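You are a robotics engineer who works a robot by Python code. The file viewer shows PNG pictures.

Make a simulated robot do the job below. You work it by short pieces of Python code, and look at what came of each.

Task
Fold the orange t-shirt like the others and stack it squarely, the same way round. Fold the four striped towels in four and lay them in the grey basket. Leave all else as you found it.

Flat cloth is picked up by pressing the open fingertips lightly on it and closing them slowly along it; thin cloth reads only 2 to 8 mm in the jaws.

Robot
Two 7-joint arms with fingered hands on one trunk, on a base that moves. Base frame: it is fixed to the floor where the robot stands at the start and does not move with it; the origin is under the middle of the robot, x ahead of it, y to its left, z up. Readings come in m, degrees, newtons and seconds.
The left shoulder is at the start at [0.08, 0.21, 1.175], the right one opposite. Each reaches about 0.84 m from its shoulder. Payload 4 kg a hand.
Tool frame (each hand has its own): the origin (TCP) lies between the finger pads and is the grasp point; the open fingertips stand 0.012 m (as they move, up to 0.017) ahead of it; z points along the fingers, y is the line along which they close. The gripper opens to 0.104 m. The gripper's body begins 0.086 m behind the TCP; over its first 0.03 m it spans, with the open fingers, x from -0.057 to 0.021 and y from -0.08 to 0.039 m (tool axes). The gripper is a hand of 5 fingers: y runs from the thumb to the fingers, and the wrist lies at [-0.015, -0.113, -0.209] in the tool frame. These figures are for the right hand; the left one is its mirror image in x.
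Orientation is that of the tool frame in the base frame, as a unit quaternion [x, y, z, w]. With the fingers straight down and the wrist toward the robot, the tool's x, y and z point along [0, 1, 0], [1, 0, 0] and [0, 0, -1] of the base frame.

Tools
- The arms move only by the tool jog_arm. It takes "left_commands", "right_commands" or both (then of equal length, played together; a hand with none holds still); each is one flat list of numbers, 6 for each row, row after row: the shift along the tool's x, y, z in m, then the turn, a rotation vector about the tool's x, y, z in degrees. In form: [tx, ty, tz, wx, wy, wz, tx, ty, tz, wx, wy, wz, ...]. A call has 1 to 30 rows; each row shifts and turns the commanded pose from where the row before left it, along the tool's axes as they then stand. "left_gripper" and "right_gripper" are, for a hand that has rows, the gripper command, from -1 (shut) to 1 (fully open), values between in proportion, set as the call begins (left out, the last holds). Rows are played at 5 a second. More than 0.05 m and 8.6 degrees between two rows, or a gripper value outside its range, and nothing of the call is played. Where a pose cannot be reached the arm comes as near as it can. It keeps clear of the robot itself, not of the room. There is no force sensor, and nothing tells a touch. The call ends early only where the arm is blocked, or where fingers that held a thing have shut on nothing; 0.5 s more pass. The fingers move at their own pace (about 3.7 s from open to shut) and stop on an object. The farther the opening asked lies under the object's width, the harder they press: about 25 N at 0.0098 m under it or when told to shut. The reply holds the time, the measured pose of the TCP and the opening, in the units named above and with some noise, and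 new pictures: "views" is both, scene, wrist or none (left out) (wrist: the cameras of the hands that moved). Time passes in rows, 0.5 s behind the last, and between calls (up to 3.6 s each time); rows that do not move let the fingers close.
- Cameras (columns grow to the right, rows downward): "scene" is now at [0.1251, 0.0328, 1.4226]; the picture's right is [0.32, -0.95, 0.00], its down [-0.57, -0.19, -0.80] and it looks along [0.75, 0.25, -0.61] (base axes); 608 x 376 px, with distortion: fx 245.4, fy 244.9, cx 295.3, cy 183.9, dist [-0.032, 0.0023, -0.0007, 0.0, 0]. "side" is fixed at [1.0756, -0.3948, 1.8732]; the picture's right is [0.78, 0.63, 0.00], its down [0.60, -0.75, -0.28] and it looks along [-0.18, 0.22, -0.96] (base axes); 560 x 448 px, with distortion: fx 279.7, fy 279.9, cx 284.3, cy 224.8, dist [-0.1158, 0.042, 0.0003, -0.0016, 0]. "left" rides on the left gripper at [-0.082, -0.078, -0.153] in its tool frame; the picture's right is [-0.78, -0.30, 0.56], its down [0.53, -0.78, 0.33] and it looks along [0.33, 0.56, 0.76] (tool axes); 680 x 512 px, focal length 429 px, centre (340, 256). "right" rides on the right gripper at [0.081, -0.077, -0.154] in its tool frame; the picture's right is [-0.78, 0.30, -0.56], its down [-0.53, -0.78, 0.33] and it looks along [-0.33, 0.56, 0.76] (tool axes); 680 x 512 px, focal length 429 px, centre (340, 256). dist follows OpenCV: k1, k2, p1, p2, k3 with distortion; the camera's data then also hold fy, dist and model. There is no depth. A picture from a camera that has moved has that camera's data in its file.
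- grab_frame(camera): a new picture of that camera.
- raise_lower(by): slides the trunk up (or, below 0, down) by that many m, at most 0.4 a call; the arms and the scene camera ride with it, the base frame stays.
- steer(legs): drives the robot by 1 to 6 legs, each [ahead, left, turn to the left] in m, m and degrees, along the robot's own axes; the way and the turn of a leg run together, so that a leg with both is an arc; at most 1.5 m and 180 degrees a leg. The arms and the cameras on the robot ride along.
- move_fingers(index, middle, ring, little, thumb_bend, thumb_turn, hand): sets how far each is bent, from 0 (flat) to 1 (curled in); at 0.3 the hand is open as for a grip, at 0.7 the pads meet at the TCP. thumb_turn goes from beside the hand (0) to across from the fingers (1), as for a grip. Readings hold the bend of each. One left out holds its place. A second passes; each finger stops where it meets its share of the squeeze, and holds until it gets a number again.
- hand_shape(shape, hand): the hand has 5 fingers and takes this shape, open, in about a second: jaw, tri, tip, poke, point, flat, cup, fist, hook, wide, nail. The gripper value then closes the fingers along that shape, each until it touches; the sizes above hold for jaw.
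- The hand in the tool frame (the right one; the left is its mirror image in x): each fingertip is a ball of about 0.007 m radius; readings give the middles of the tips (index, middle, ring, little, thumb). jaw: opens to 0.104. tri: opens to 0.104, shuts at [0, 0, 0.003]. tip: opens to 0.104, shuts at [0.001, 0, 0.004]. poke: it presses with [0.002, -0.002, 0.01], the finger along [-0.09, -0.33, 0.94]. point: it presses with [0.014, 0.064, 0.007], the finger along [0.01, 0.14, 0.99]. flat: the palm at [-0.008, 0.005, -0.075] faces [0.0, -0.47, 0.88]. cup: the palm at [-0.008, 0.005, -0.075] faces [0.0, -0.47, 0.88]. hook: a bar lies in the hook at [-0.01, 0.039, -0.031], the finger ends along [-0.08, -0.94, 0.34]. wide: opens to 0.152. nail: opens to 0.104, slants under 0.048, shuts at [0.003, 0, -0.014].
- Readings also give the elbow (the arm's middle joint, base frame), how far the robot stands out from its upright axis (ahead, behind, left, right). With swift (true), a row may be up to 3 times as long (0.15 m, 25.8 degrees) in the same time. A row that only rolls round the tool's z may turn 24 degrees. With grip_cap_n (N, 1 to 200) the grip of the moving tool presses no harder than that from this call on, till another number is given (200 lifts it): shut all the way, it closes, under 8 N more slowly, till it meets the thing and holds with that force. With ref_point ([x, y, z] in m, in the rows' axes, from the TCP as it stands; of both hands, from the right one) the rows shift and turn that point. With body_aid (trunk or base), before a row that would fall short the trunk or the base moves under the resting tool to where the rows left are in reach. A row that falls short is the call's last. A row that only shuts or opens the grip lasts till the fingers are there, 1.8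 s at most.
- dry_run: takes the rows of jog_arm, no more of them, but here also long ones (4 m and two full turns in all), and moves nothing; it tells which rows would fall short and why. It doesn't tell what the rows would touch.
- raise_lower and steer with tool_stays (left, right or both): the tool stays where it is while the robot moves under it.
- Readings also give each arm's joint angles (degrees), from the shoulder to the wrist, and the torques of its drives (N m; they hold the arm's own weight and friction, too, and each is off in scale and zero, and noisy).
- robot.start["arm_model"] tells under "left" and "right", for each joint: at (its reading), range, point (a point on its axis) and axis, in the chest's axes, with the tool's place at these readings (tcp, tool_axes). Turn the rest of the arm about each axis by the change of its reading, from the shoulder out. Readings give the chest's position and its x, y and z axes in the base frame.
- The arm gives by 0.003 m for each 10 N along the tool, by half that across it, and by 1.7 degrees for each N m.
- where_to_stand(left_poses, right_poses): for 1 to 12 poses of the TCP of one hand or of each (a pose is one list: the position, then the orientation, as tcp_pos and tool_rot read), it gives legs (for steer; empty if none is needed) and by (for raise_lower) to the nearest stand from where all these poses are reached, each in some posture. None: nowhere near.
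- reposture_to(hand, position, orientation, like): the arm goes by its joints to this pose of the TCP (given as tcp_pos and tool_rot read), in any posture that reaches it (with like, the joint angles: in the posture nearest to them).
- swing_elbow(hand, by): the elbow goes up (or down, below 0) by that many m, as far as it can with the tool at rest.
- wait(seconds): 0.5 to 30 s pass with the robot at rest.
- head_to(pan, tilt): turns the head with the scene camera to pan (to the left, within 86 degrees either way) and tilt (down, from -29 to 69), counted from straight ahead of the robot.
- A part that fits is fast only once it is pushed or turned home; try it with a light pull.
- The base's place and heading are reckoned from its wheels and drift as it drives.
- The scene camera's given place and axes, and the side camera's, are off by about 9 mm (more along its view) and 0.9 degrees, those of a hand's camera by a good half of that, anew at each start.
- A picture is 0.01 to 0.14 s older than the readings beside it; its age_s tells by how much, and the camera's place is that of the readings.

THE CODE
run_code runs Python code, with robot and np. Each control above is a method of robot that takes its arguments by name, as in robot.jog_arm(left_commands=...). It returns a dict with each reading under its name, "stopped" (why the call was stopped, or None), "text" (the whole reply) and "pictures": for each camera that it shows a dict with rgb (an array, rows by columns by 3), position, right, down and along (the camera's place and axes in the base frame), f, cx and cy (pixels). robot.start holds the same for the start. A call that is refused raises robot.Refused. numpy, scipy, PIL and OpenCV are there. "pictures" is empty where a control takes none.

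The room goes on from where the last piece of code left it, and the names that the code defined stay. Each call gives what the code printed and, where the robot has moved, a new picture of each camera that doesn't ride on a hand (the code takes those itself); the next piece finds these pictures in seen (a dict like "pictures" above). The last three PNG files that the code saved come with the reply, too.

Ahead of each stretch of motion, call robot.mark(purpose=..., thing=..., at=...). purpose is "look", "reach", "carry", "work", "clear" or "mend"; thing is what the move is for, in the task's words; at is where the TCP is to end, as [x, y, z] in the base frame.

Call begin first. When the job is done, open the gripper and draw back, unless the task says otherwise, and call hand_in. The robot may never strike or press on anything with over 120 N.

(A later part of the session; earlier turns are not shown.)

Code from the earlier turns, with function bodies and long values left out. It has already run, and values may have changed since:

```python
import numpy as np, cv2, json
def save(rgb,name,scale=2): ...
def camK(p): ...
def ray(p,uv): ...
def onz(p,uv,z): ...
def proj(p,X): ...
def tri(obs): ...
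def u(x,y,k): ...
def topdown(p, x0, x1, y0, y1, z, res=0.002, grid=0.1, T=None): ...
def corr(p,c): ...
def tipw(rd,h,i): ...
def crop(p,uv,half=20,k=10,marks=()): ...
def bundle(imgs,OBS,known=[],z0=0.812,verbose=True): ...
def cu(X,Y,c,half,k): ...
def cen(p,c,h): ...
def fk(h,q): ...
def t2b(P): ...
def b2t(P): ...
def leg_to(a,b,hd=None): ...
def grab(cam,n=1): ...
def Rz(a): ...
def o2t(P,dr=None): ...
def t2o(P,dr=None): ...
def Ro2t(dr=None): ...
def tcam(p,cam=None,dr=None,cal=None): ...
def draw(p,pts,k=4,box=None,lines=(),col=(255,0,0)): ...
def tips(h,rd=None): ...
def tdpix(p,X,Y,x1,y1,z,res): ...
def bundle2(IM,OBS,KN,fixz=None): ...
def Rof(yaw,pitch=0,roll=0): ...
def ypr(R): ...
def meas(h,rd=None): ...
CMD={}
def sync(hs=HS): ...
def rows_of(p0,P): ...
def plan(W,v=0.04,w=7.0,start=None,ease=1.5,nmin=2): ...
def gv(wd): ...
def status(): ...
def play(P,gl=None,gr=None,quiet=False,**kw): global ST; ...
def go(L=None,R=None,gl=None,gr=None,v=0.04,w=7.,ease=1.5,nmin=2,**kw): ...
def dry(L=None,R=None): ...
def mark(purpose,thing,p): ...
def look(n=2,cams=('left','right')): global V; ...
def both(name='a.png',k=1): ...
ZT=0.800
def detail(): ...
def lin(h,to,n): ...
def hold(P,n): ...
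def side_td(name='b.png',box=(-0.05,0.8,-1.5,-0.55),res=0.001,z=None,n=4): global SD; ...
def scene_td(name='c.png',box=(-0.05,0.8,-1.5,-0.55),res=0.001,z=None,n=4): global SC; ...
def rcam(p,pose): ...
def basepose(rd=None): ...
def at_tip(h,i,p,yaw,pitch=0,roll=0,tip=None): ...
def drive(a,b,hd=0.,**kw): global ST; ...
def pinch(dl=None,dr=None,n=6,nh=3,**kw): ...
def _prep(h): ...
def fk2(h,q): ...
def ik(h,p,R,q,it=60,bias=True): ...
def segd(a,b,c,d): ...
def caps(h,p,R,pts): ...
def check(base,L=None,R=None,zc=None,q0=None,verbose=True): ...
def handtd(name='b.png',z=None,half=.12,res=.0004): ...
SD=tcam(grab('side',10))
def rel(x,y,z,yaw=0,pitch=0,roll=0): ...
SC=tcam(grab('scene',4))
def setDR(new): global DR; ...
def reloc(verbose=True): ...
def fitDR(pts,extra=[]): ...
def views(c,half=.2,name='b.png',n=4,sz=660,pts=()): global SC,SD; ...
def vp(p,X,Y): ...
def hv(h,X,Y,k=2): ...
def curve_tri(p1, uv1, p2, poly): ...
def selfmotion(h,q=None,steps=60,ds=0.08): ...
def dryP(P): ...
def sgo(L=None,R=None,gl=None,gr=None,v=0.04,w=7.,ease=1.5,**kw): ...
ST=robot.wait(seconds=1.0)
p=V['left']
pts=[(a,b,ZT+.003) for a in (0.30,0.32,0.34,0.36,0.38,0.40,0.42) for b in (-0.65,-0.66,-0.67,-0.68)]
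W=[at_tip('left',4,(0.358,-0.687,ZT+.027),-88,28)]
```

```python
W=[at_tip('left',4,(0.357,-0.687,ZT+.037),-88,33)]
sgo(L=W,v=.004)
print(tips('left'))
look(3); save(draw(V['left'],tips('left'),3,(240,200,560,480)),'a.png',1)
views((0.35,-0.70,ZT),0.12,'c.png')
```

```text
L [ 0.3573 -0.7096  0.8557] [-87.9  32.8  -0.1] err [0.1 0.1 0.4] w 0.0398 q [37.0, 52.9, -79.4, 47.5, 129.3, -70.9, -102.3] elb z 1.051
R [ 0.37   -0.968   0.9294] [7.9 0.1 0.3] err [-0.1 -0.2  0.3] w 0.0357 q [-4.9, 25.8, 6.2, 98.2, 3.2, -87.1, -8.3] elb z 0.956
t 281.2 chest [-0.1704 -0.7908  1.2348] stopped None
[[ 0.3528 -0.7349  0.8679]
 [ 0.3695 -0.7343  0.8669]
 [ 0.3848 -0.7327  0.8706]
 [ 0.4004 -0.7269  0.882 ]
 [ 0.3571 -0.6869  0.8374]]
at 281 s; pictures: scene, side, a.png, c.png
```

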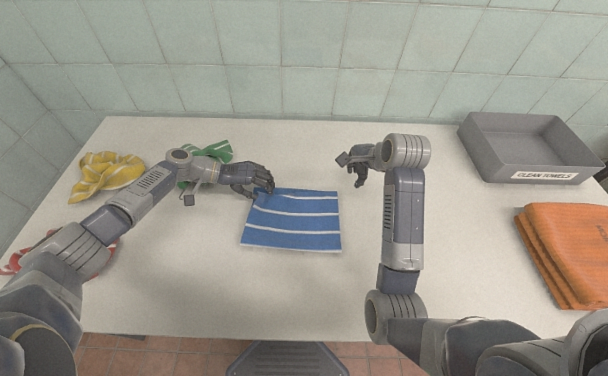

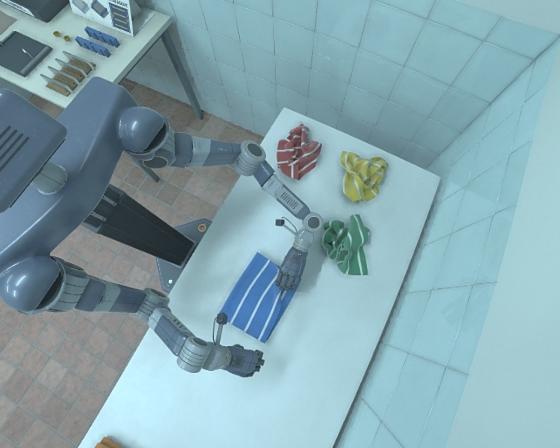

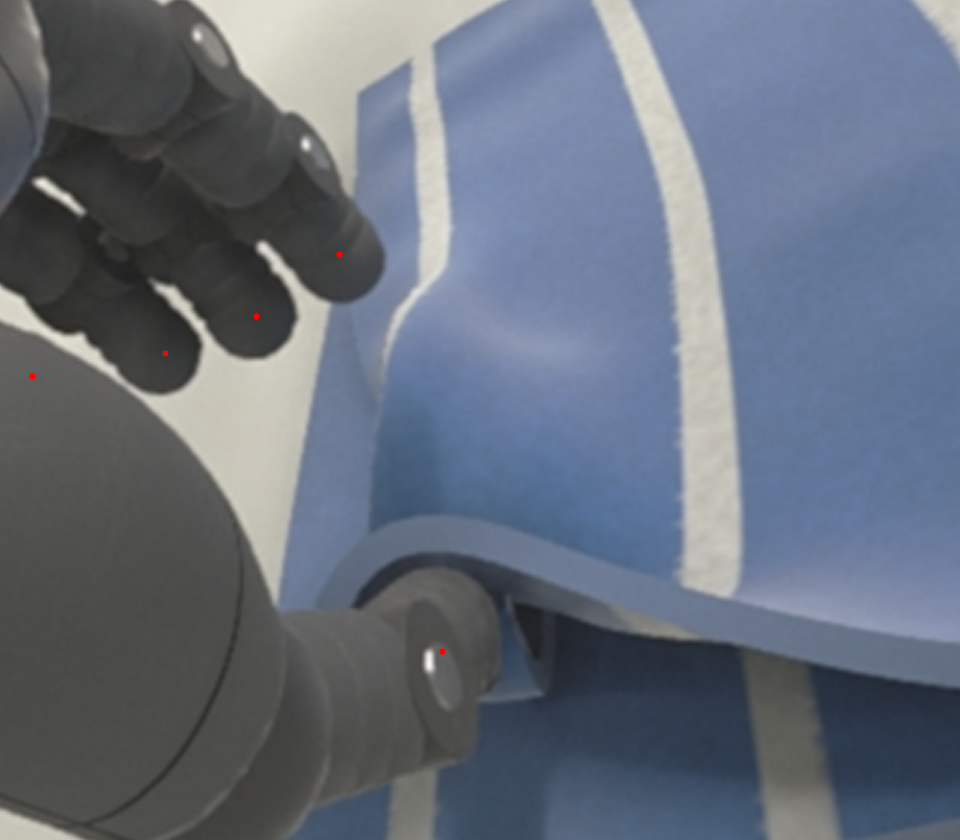

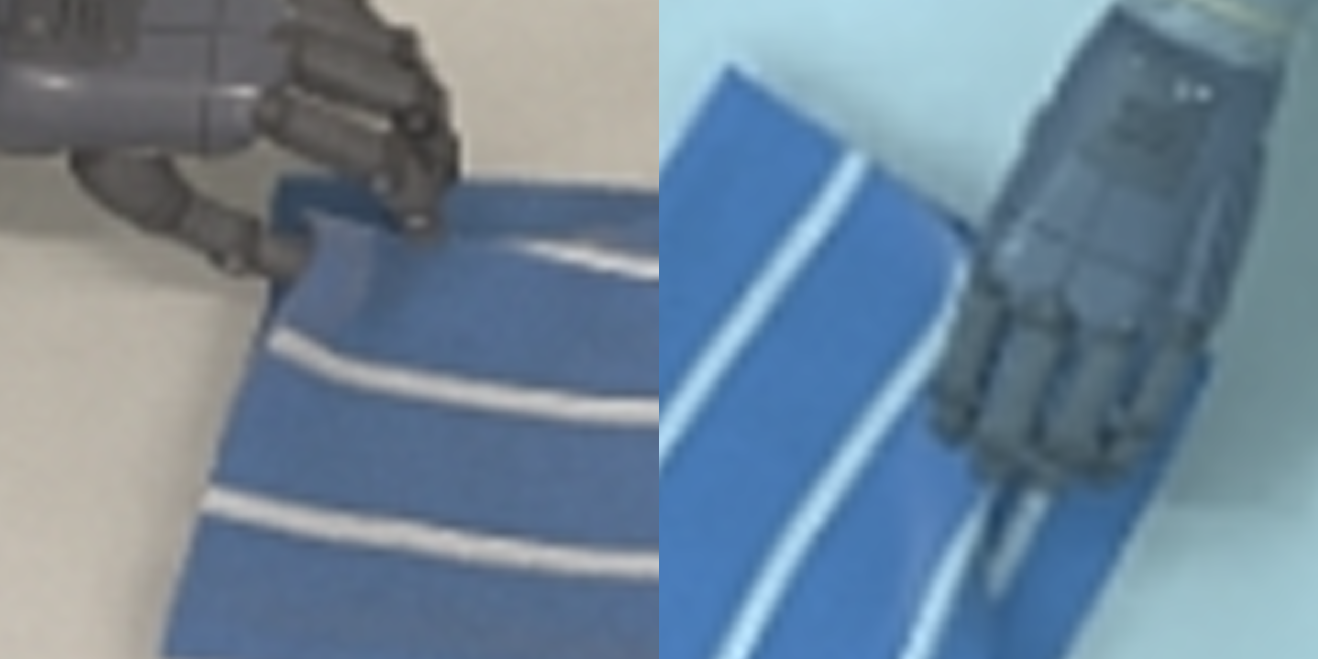

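```python
pinch(-0.019,None,n=6,nh=2,quiet=True)
c=CMD['left'].copy(); print(c)
sgo(L=[[c[0]-.004,c[1]-.004,ZT+.068,-88,30,0]],v=.008)
look(3); save(draw(V['left'],tips('left'),2,(180,130,640,512)),'a.png',1)
views((0.35,-0.72,ZT),0.15,'c.png')
```

```text
[  0.3565  -0.6907   0.8553 -88.      33.       0.    ]
L [ 0.3532 -0.6955  0.8683] [-87.9  30.2  -0.2] err [ 0.7 -0.8  0.3] w 0.0 q [40.7, 55.0, -82.0, 52.5, 127.9, -70.0, -98.4] elb z 1.061
R [ 0.3702 -0.968   0.9293] [7.9 0.1 0.3] err [-0.  -0.1  0.2] w 0.0357 q [-4.9, 25.8, 6.2, 98.1, 3.2, -87.1, -8.3] elb z 0.956
t 285.2 chest [-0.1703 -0.7908  1.235 ] stopped None
at 286 s; pictures: scene, side, a.png, c.png
```

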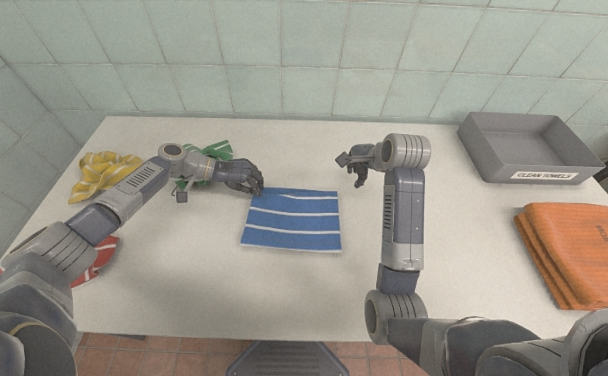

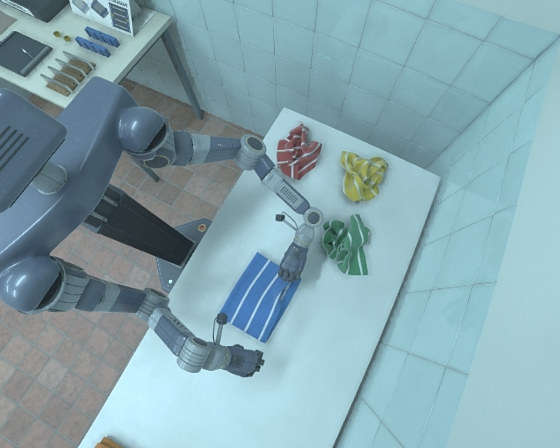

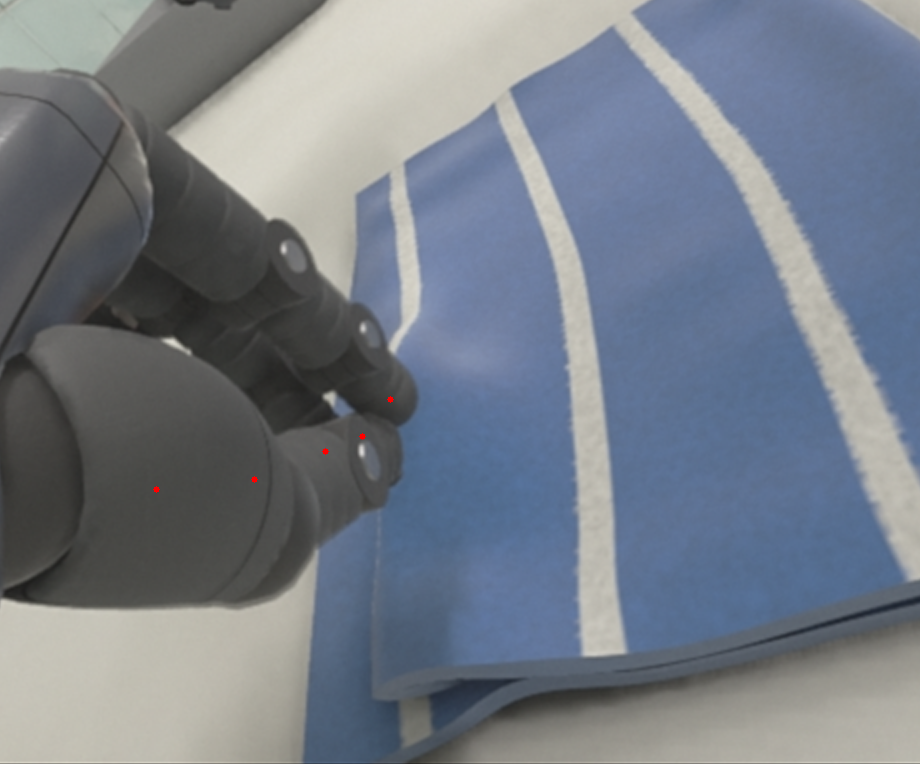

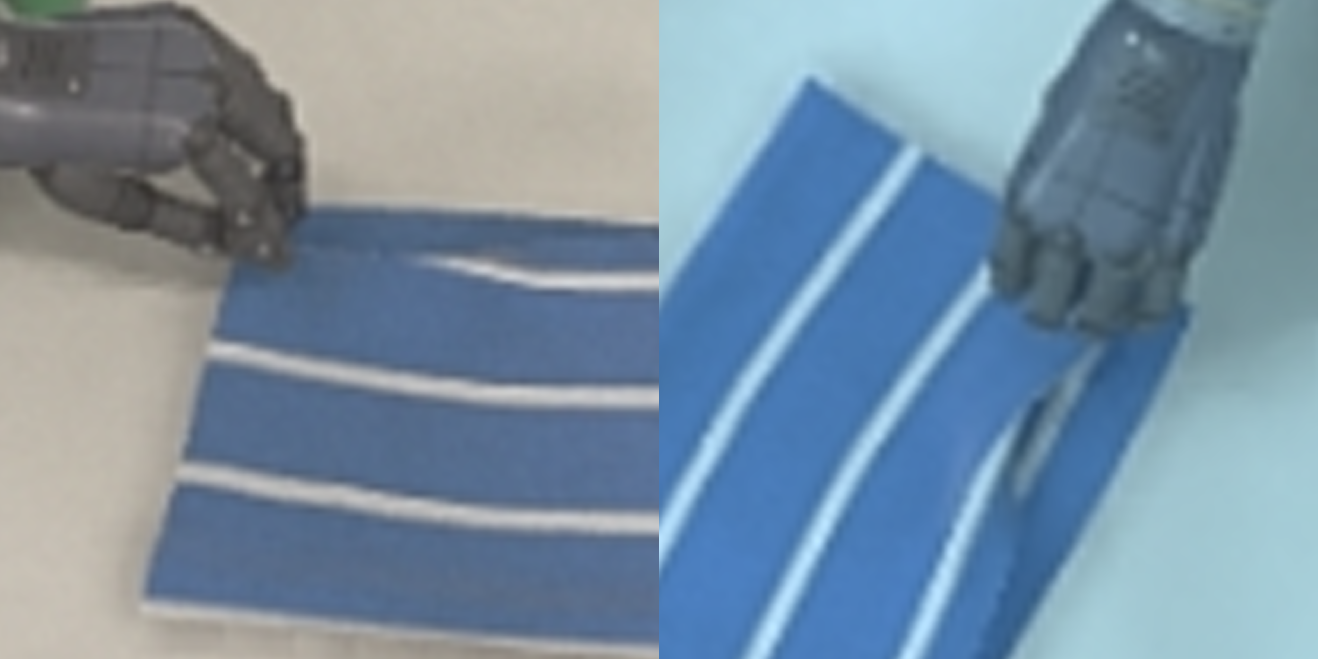

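```python
side_td('b.png',box=(0.15,0.5,-1.0,-0.6),res=0.0005)
scene_td('c.png',box=(0.15,0.5,-1.0,-0.6),res=0.0005)
```

```text
at 286 s; pictures: b.png, c.png
```

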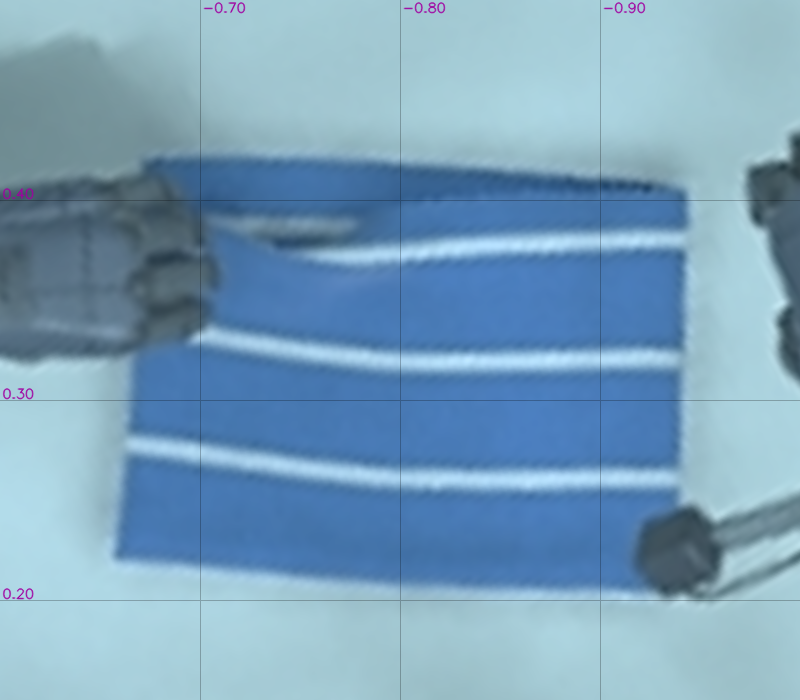

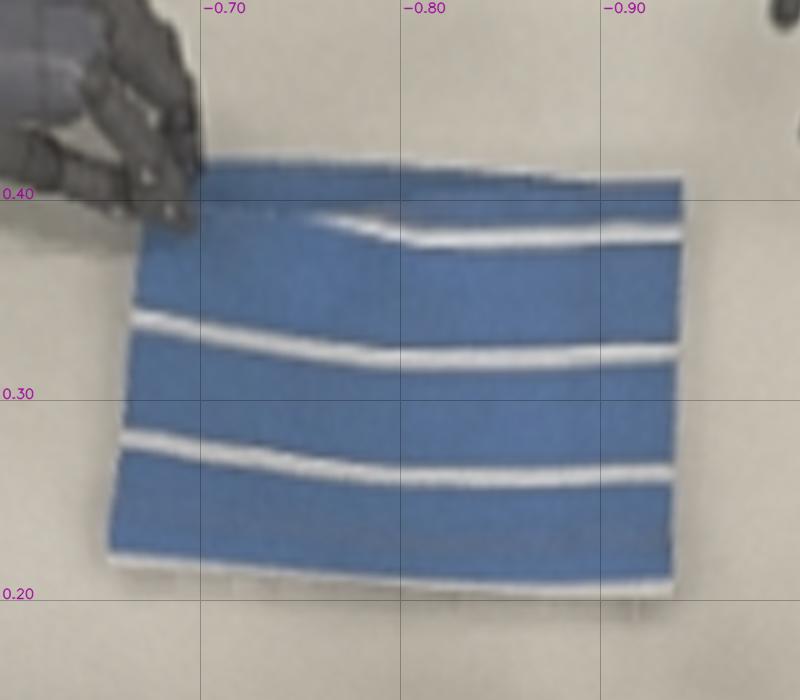

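```python
GL=[0.2255,-0.692,ZT+.0135,-4,6,0]; GR=[0.2135,-0.903,ZT+.0135,-1,6,0]
mark('mend','blue towel fold edge',GL)
up=lambda p,dz:[p[0],p[1],p[2]+dz]+list(p[3:])
sgo(L=[[0.29,-0.69,ZT+.085,-45,15,0],up(GL,.03)],R=[[0.28,-0.93,ZT+.09,3,3,0],up(GR,.03)],gl=.034,gr=.034,v=.03)
look(2); handtd('b.png',half=.08,res=.00025)
```

```text
L [ 0.2263 -0.6931  0.8439] [-3.8  6.3  0. ] err [ 0.8 -1.1  0.4] w 0.033 q [80.8, 26.2, -125.0, 116.3, -10.7, -70.4, 50.1] elb z 0.971
R [ 0.2141 -0.9039  0.8437] [-0.9  5.9 -0. ] err [ 0.6 -0.9  0.2] w 0.0357 q [-18.6, -14.8, -6.0, 118.4, -20.2, -64.7, 27.1] elb z 0.95
t 289.6 chest [-0.1722 -0.791   1.2349] stopped None
at 290 s; pictures: scene, side, b.png
```

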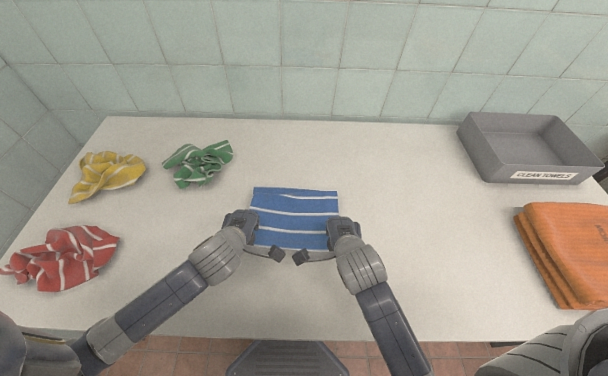

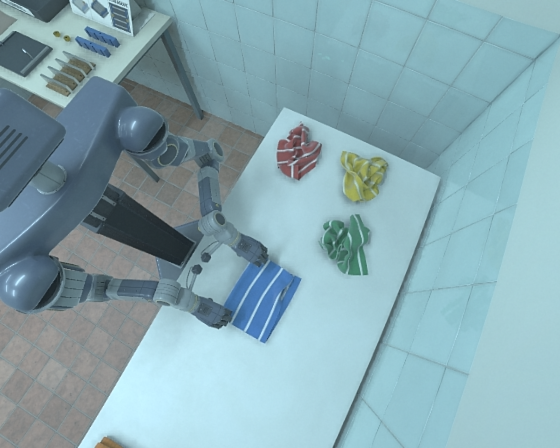

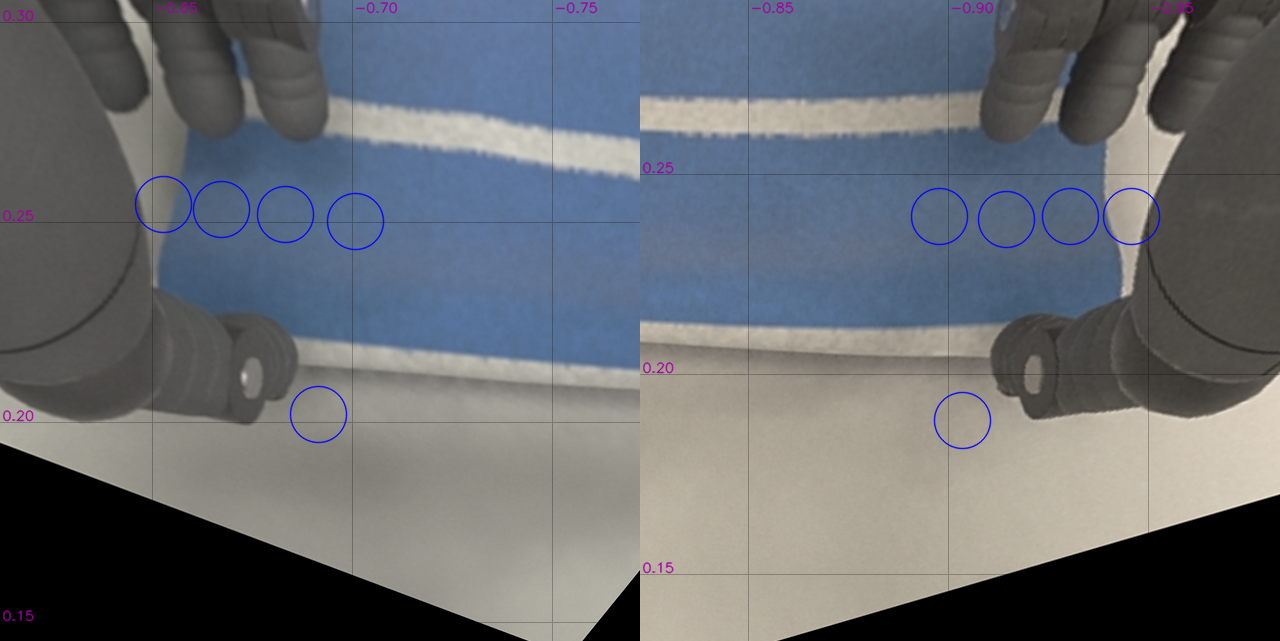

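```python
sgo(L=[GL],R=[GR],v=.012,quiet=True)
pinch(0,0,n=6,nh=2,quiet=True)
sgo(L=[[0.24,-0.692,ZT+.06,-4,10,0]],R=[[0.228,-0.903,ZT+.06,-1,10,0]],v=.015)
both('a.png')
```

```text
L [ 0.2404 -0.6929  0.8607] [-4.1 10.1  0. ] err [ 0.4 -0.9  0.7] w 0.0 q [79.4, 26.7, -123.2, 117.3, -12.6, -68.9, 50.3] elb z 0.972
R [ 0.228  -0.9043  0.86  ] [-1.1  9.7  0. ] err [ 0.  -1.3 -0. ] w 0.0 q [-18.3, -14.0, -6.3, 119.3, -22.0, -63.0, 27.5] elb z 0.949
t 296.0 chest [-0.1722 -0.791   1.2349] stopped None
at 296 s; pictures: scene, side, a.png
```

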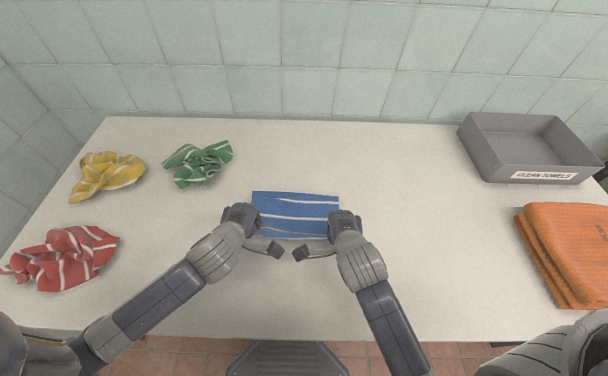

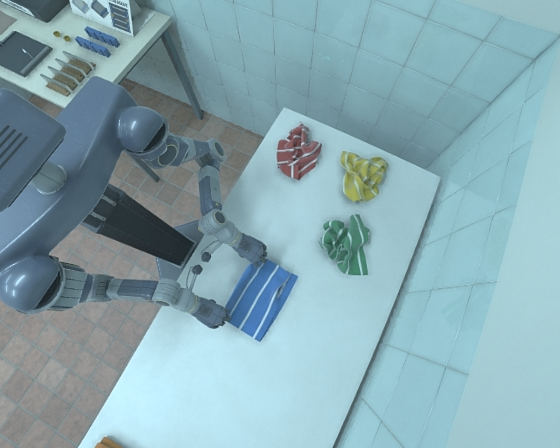

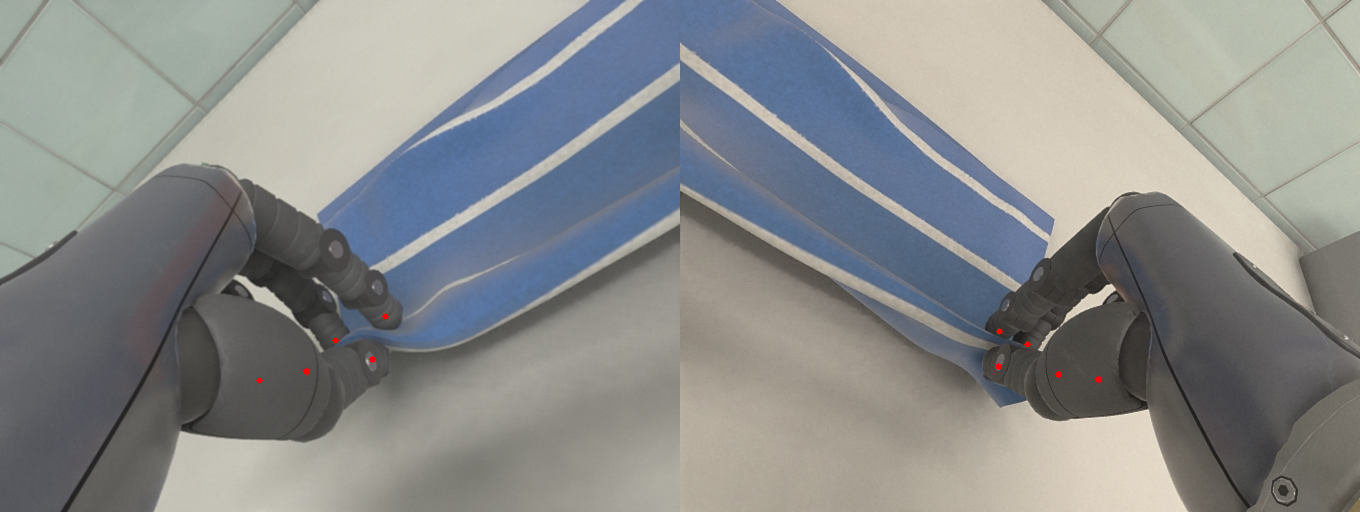

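```python
sgo(L=[[0.31,-0.692,ZT+.16,-2,20,0],[0.38,-0.692,ZT+.245,-2,25,0]],R=[[0.304,-0.903,ZT+.16,0,20,0],[0.38,-0.903,ZT+.245,0,25,0]],v=.025)
both('a.png')
views((0.38,-0.8,ZT+.12),0.22,'c.png',n=1)
```

```text
L [ 0.3794 -0.6925  1.0458] [-1.8 24.9  0.1] err [-0.6 -0.5  0.8] w 0.0 q [30.0, 41.4, -62.0, 112.9, -0.3, -80.9, 41.5] elb z 1.004
R [ 0.3807 -0.9038  1.0454] [ 0.  25.1  0.1] err [ 0.7 -0.8  0.4] w 0.0 q [-14.2, 24.0, -2.2, 113.5, -14.3, -76.9, 12.0] elb z 0.953
t 298.9 chest [-0.1708 -0.791   1.2352] stopped None
at 303 s; pictures: scene, side, a.png, c.png
```

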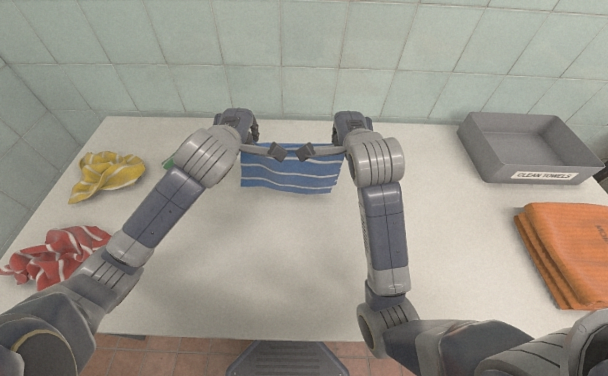

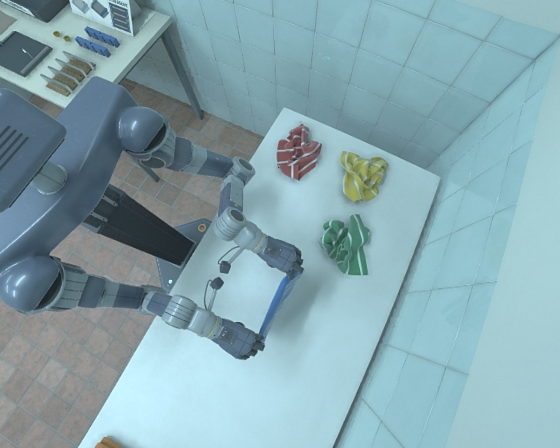

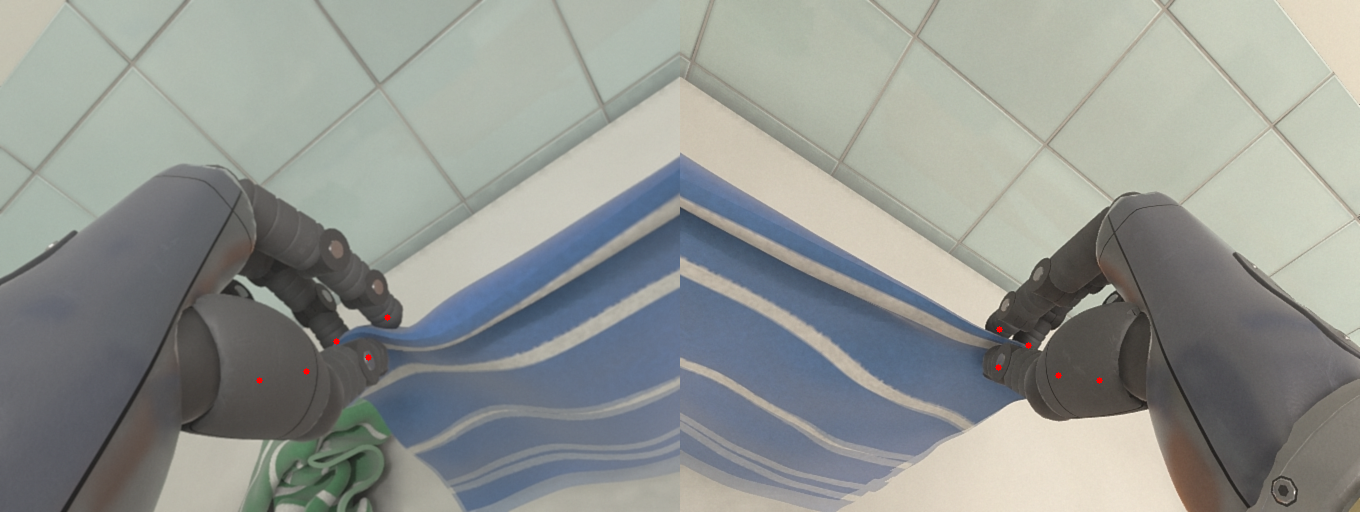

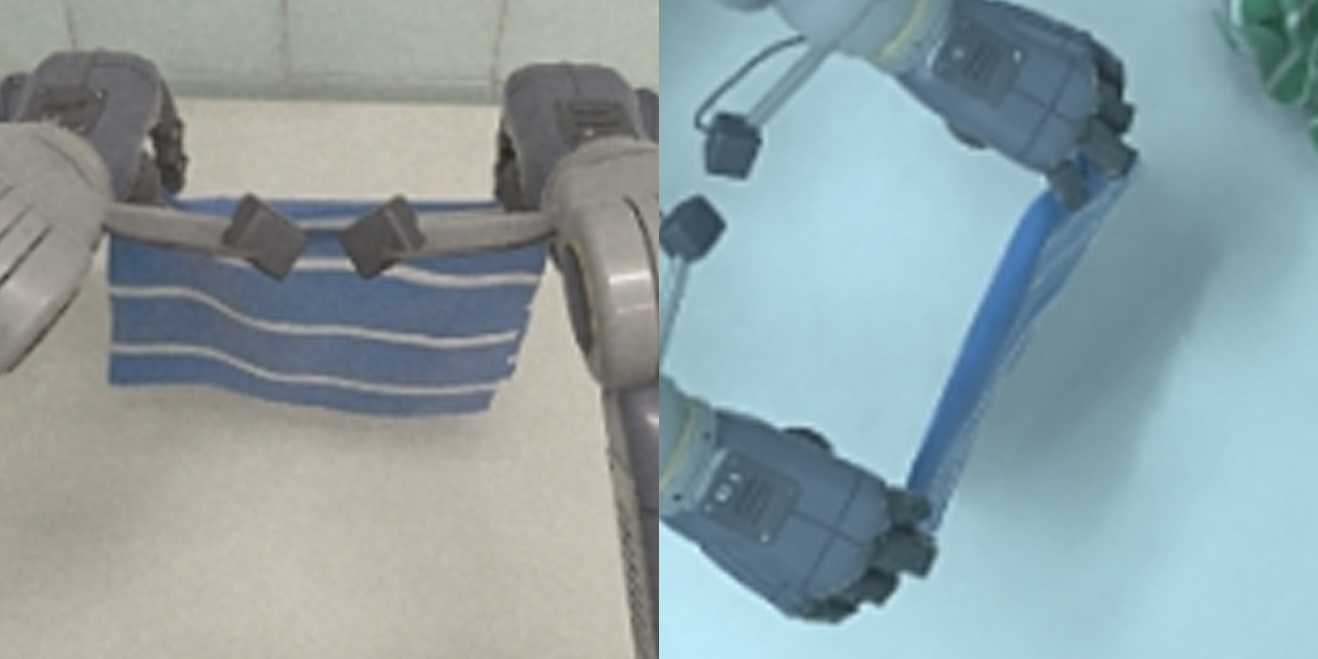

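```python
look(1); save(np.hstack([draw(V['left'],[],3,(380,340,600,512)),draw(V['right'],[],3,(80,340,300,512))]),'a.png',1)
views((0.39,-0.78,ZT+.08),0.17,'c.png',n=3)
```

```text
at 303 s; pictures: a.png, c.png
```

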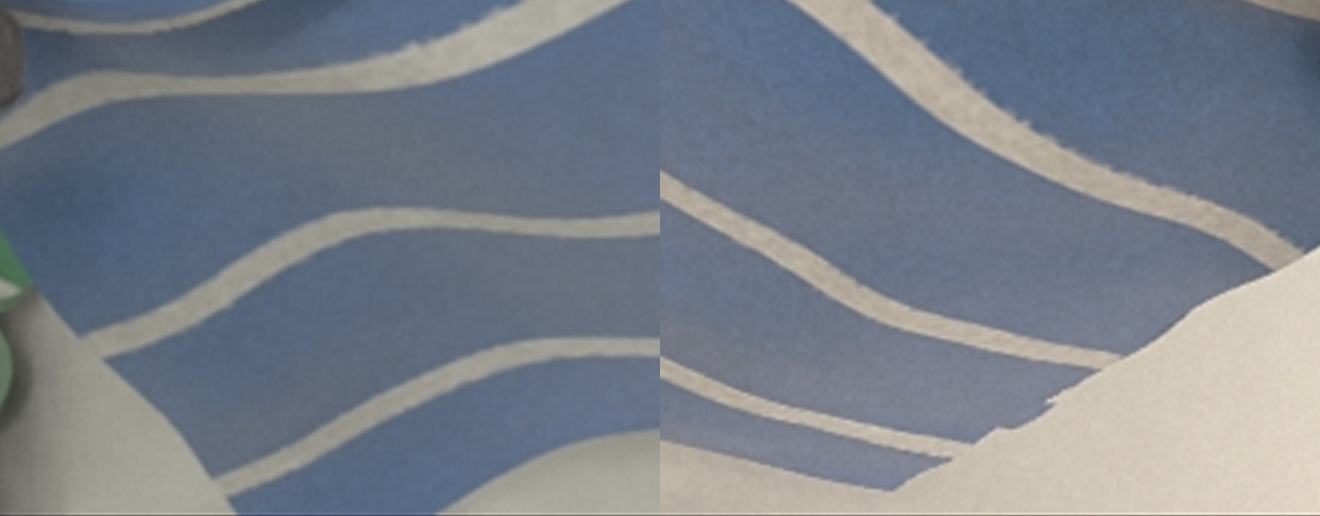

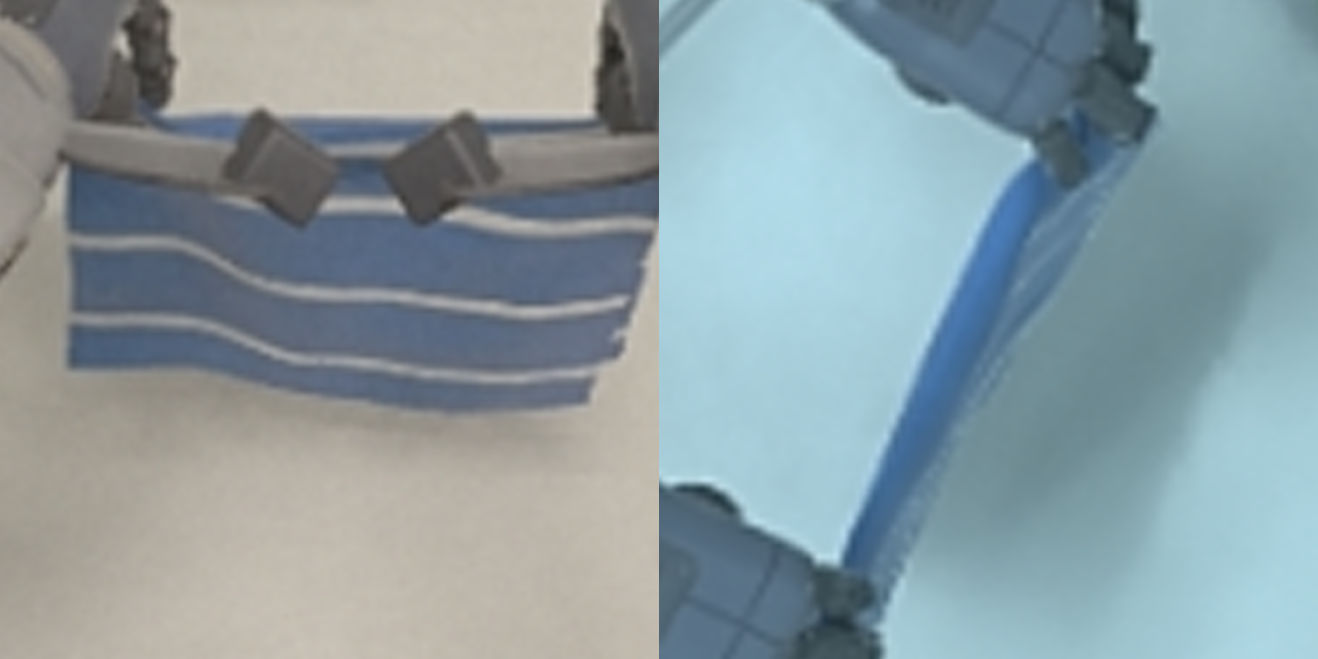

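```python
print(tri([vp(SC,590,402),(V['right'],(80+(893-660)/3,340+490/3))]))
print(tri([vp(SC,72,320),(V['left'],(380+222/3,340+487/3))]))
print(tri([vp(SC,72,368),vp(SD,1160,115)]))
```

```text
(array([ 0.405 , -0.922 ,  0.8039]), [0.0009, 0.0009])
(array([ 0.3912, -0.6464,  0.8863]), [0.0003, 0.0003])
(array([ 0.4142, -0.6341,  0.8136]), [0.0024, 0.0024])
at 303 s; pictures: none, as the robot has not moved
```

```python
def pair(path,bl,br,yl=0,yr=0): return dict(L=[[a,bl,ZT+z,yl,p,0] for a,z,p in path],R=[[a,br,ZT+z,yr,p,0] for a,z,p in path])
path=[(0.378,.224,25),(0.335,.2,25),(0.28,.15,24),(0.235,.08,22),(0.212,.035,20),(0.207,.024,20)]
mark('mend','blue towel',[0.207,-0.69,ZT+.024])
sgo(**pair(path,-0.692,-0.903),v=[.012,.016,.022,.022,.018,.01])
both('a.png')
side_td('b.png',box=(0.12,0.5,-1.0,-0.6),res=0.0005)
```

```text
L [ 0.2071 -0.6924  0.8259] [ 0.1 20.1 -0.1] err [ 0.1 -0.4  1.9] w 0.0 q [77.5, 36.3, -145.5, 113.5, -37.8, -69.9, 85.8] elb z 1.003
R [ 0.2073 -0.9042  0.8254] [ 0.1 20.1 -0. ] err [ 0.3 -1.2  1.4] w 0.0 q [-16.3, -27.8, -10.3, 114.4, -40.8, -38.3, 44.3] elb z 0.979
t 307.0 chest [-0.1729 -0.791   1.235 ] stopped None
at 307 s; pictures: scene, side, a.png, b.png
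```

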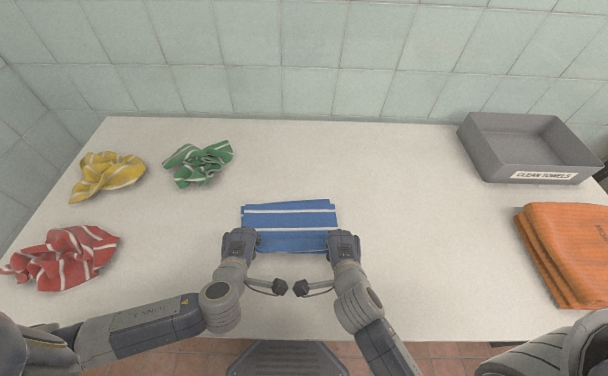

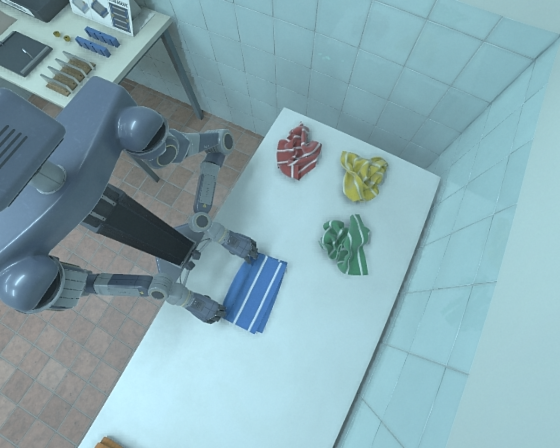

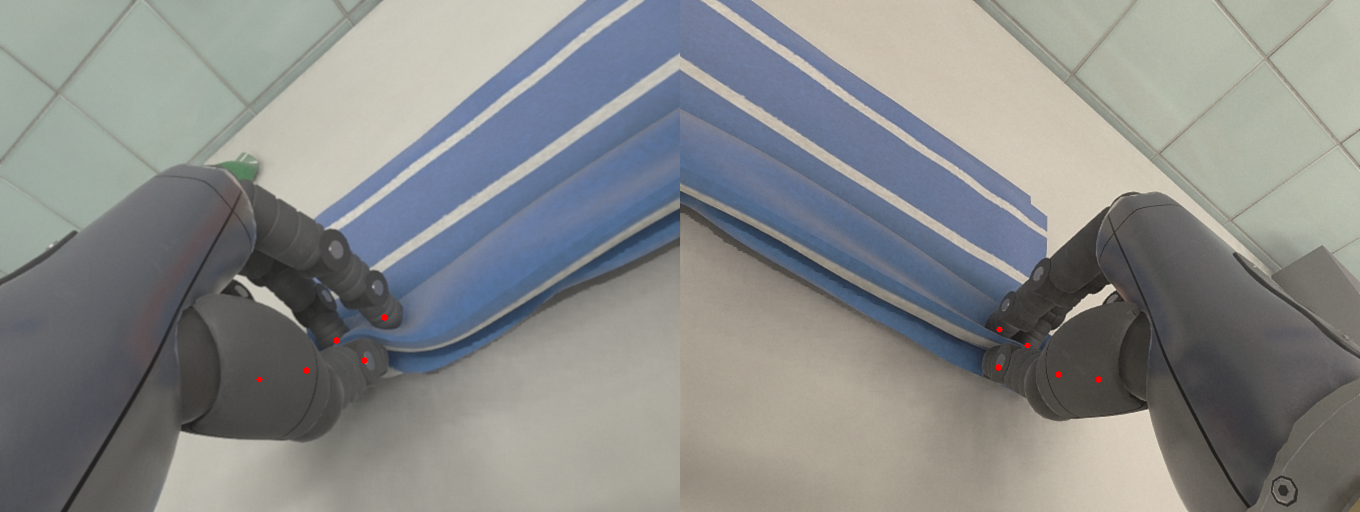

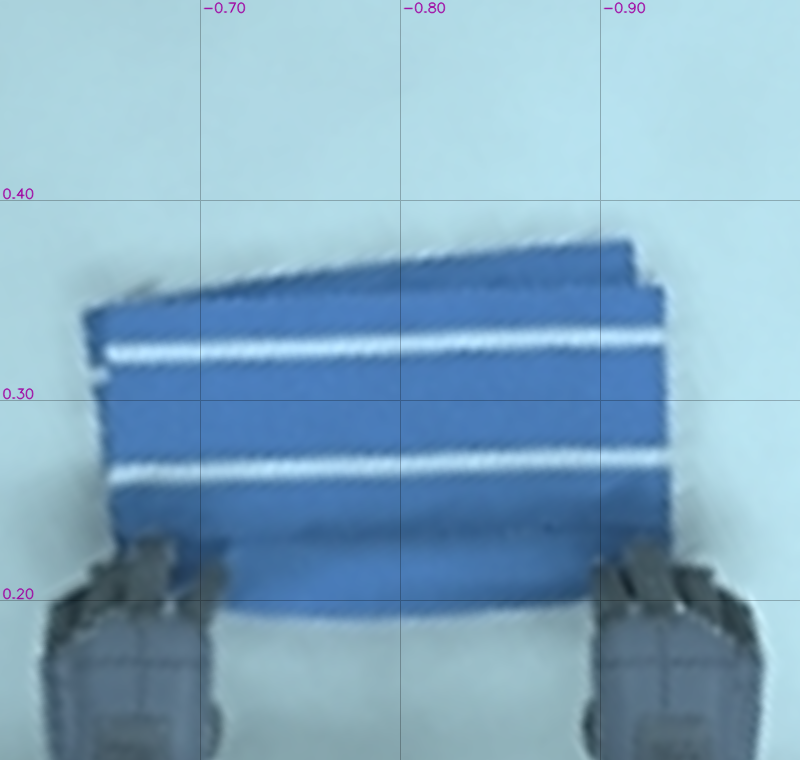

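```python
for ba in (-0.17,-0.23,-0.28):
    print('base',ba)
    for (aL,aR) in ((0.205,0.315),(0.315,0.205)):
        print(aL,aR)
        check((ba,-0.79,0),L=[[aL,-0.795,ZT+.012,-90,0,0],[aL,-0.795,ZT+.28,-90,0,0]],R=[[aR,-0.795,ZT+.012,90,0,0],[aR,-0.795,ZT+.28,90,0,0]])
print(robot.start['arm_model']['left'])
```

```text
base -0.17
0.205 0.315
0 l err 0.000 lim j3   5 d 0.39 elbz 1.26 body 0.30 | r err 0.000 lim j6  30 d 0.48 elbz 0.97 body 0.38 | gap 0.020
1 l err 0.000 lim j2  19 d 0.33 elbz 1.32 body 0.17 | r err 0.000 lim j6  29 d 0.44 elbz 1.15 body 0.28 | gap 0.020
0.315 0.205
0 l err 0.000 lim j3  47 d 0.48 elbz 1.11 body 0.38 | r err 0.000 lim j6  25 d 0.39 elbz 0.94 body 0.30 | gap 0.020
1 l err 0.000 lim j2  29 d 0.44 elbz 1.26 body 0.28 | r err 0.000 lim j6  34 d 0.33 elbz 1.15 body 0.17 | gap 0.020
base -0.23
0.205 0.315
0 l err 0.000 lim j3  29 d 0.44 elbz 1.17 body 0.35 | r err 0.000 lim j6  34 d 0.54 elbz 1.00 body 0.43 | gap 0.020
1 l err 0.000 lim j2  25 d 0.39 elbz 1.28 body 0.23 | r err 0.000 lim j6  26 d 0.49 elbz 1.16 body 0.34 | gap 0.020
0.315 0.205
0 l err 0.000 lim j4  44 d 0.54 elbz 1.10 body 0.43 | r err 0.000 lim j6  27 d 0.44 elbz 0.95 body 0.35 | gap 0.020
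1 l err 0.000 lim j2  32 d 0.50 elbz 1.25 body 0.34 | r err 0.000 lim j6  31 d 0.39 elbz 1.15 body 0.23 | gap 0.020
base -0.28
0.205 0.315
0 l err 0.000 lim j3  47 d 0.48 elbz 1.11 body 0.38 | r err 0.000 lim j4  20 d 0.58 elbz 1.06 body 0.48 | gap 0.020
1 l err 0.000 lim j2  29 d 0.44 elbz 1.26 body 0.28 | r err 0.000 lim j6  22 d 0.54 elbz 1.17 body 0.39 | gap 0.020
0.315 0.205
0 l err 0.000 lim j4  19 d 0.58 elbz 1.11 body 0.48 | r err 0.000 lim j6  30 d 0.48 elbz 0.97 body 0.38 | gap 0.020
1 l err 0.000 lim j2  32 d 0.54 elbz 1.24 body 0.39 | r err 0.000 lim j6  29 d 0.44 elbz 1.15 body 0.28 | gap 0.020
{'at': [58.45, 58.96, -54.0, 112.45, 47.15, -99.19, 25.84], 'range': [[-107.0, 107.0], [-66.0, 124.0], [-147.0, 147.0], [2.0, 147.0], [-164.0, 164.0], [-115.0, 115.0], [-172.0, 172.0]], 'point': [[0.0772, 0.2084, 0.0705], [0.0774, 0.2085, 0.0005], [0.1178, 0.2743, -0.0457], [0.1953, 0.431, -0.1637], [0.2392, 0.3773, -0.0944], [0.3638, 0.2891, 0.0409], [0.4061, 0.2892, -0.0149]], 'axis': [[-0.0023, -0.0013, 1.0], [0.8521, -0.5233, 0.0012], [-0.4495, -0.7308, 0.5137], [0.2841, -0.6622, -0.6934], [-0.611, 0.4323, -0.6632], [-0.3485, -0.8991, -0.265], [-0.6041, -0.0007, 0.7969]], 'slides': [False, False, False, False, False, False, False], 'tcp': [0.4778, 0.2744, -0.168], 'tool_axes': [[0.0013, 1.0, 0.0019], [1.0, -0.0013, 0.0028], [0.0028, 0.0019, -1.0]]}
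at 307 s; pictures: none, as the robot has not moved
```

```python
x,y,h=basepose()
drive(x-0.06,y,np.degrees(h))
both('a.png')
side_td('b.png',box=(0.08,0.46,-1.0,-0.6),res=0.0005)
```

```text
base [-0.2329 -0.7887  0.0029] None
L [ 0.1485 -0.6927  0.8249] [ 0.1 19.9 -0.1] err [0. 0. 0.] w 0.0 q [77.6, 36.3, -145.5, 113.4, -37.6, -69.8, 85.7] elb z 1.003
R [ 0.1488 -0.9043  0.825 ] [ 0.1 20.  -0. ] err [0. 0. 0.] w 0.0 q [-16.3, -27.8, -10.3, 114.4, -40.7, -38.4, 44.3] elb z 0.979
t 308.6 chest [-0.2312 -0.7909  1.2349] stopped None
at 309 s; pictures: scene, side, a.png, b.png
```

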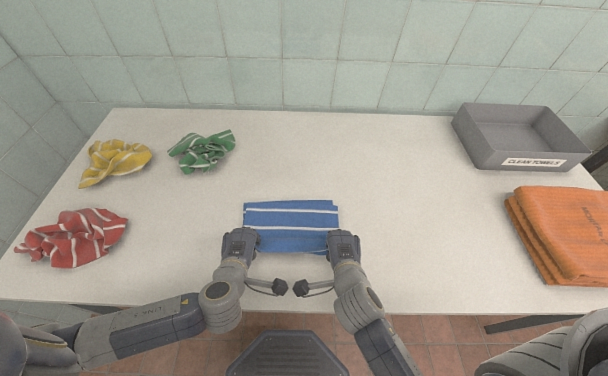

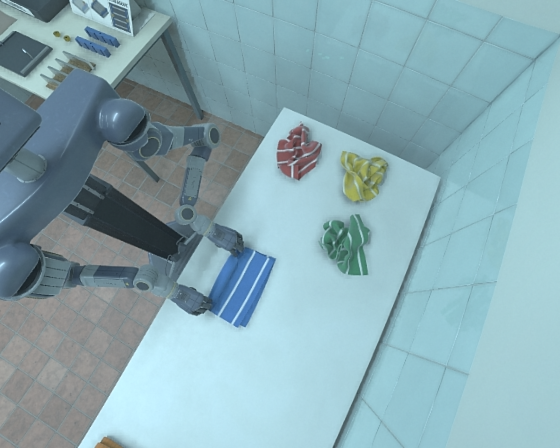

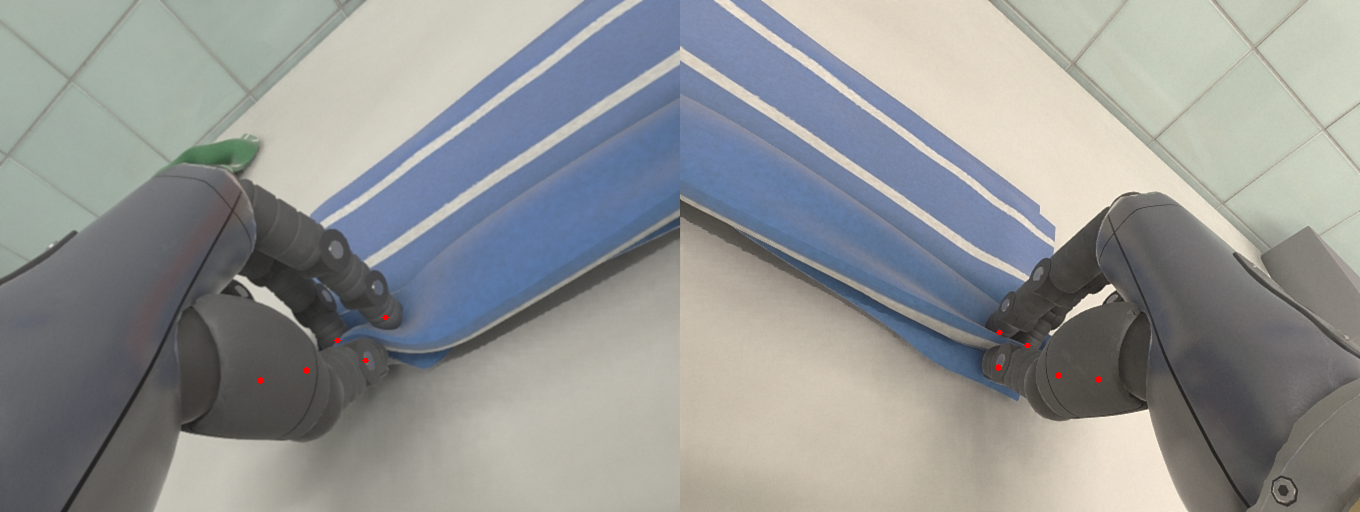

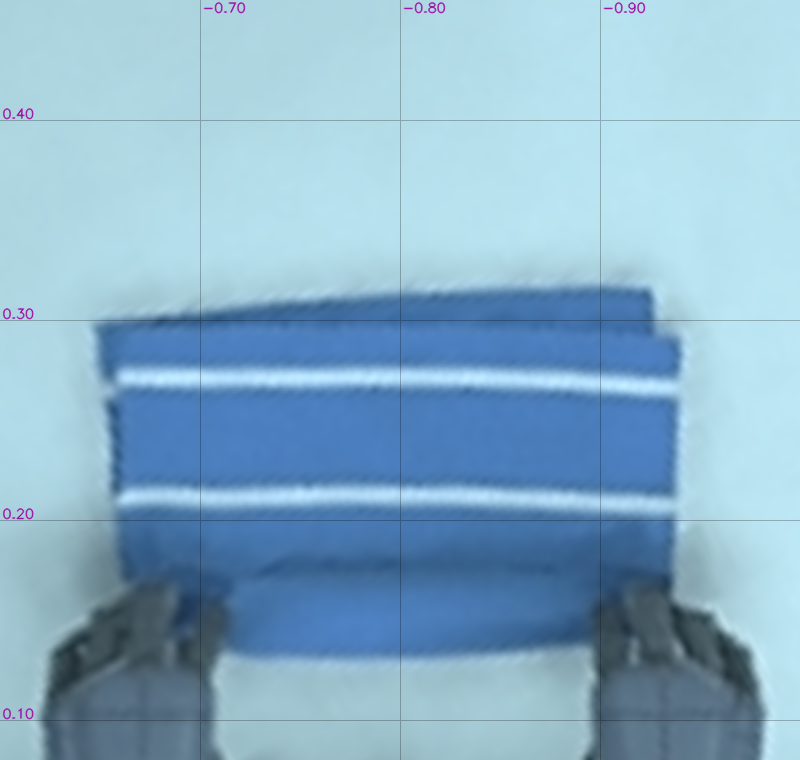

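```python
path=[(0.168,.06,17),(0.178,.088,14),(0.165,.084,12),(0.13,.056,8),(0.098,.03,4)]
sgo(**pair(path,-0.6927,-0.9043),v=[.016,.014,.012,.016,.016])
both('a.png')
side_td('b.png',box=(0.03,0.41,-1.0,-0.6),res=0.0005)
```

```text
L [ 0.0983 -0.6931  0.8295] [-0.3  4.  -0.3] err [ 0.3 -0.4 -0.5] w 0.0 q [77.1, 36.5, -141.3, 121.8, -17.2, -78.4, 74.1] elb z 1.003
R [ 0.0985 -0.9042  0.8294] [-0.1  4.1  0.1] err [ 0.5  0.1 -0.6] w 0.0 q [-18.6, -26.6, -10.1, 122.9, -24.8, -60.4, 31.7] elb z 0.976
t 311.7 chest [-0.2309 -0.791   1.2349] stopped None
at 312 s; pictures: scene, side, a.png, b.png
```

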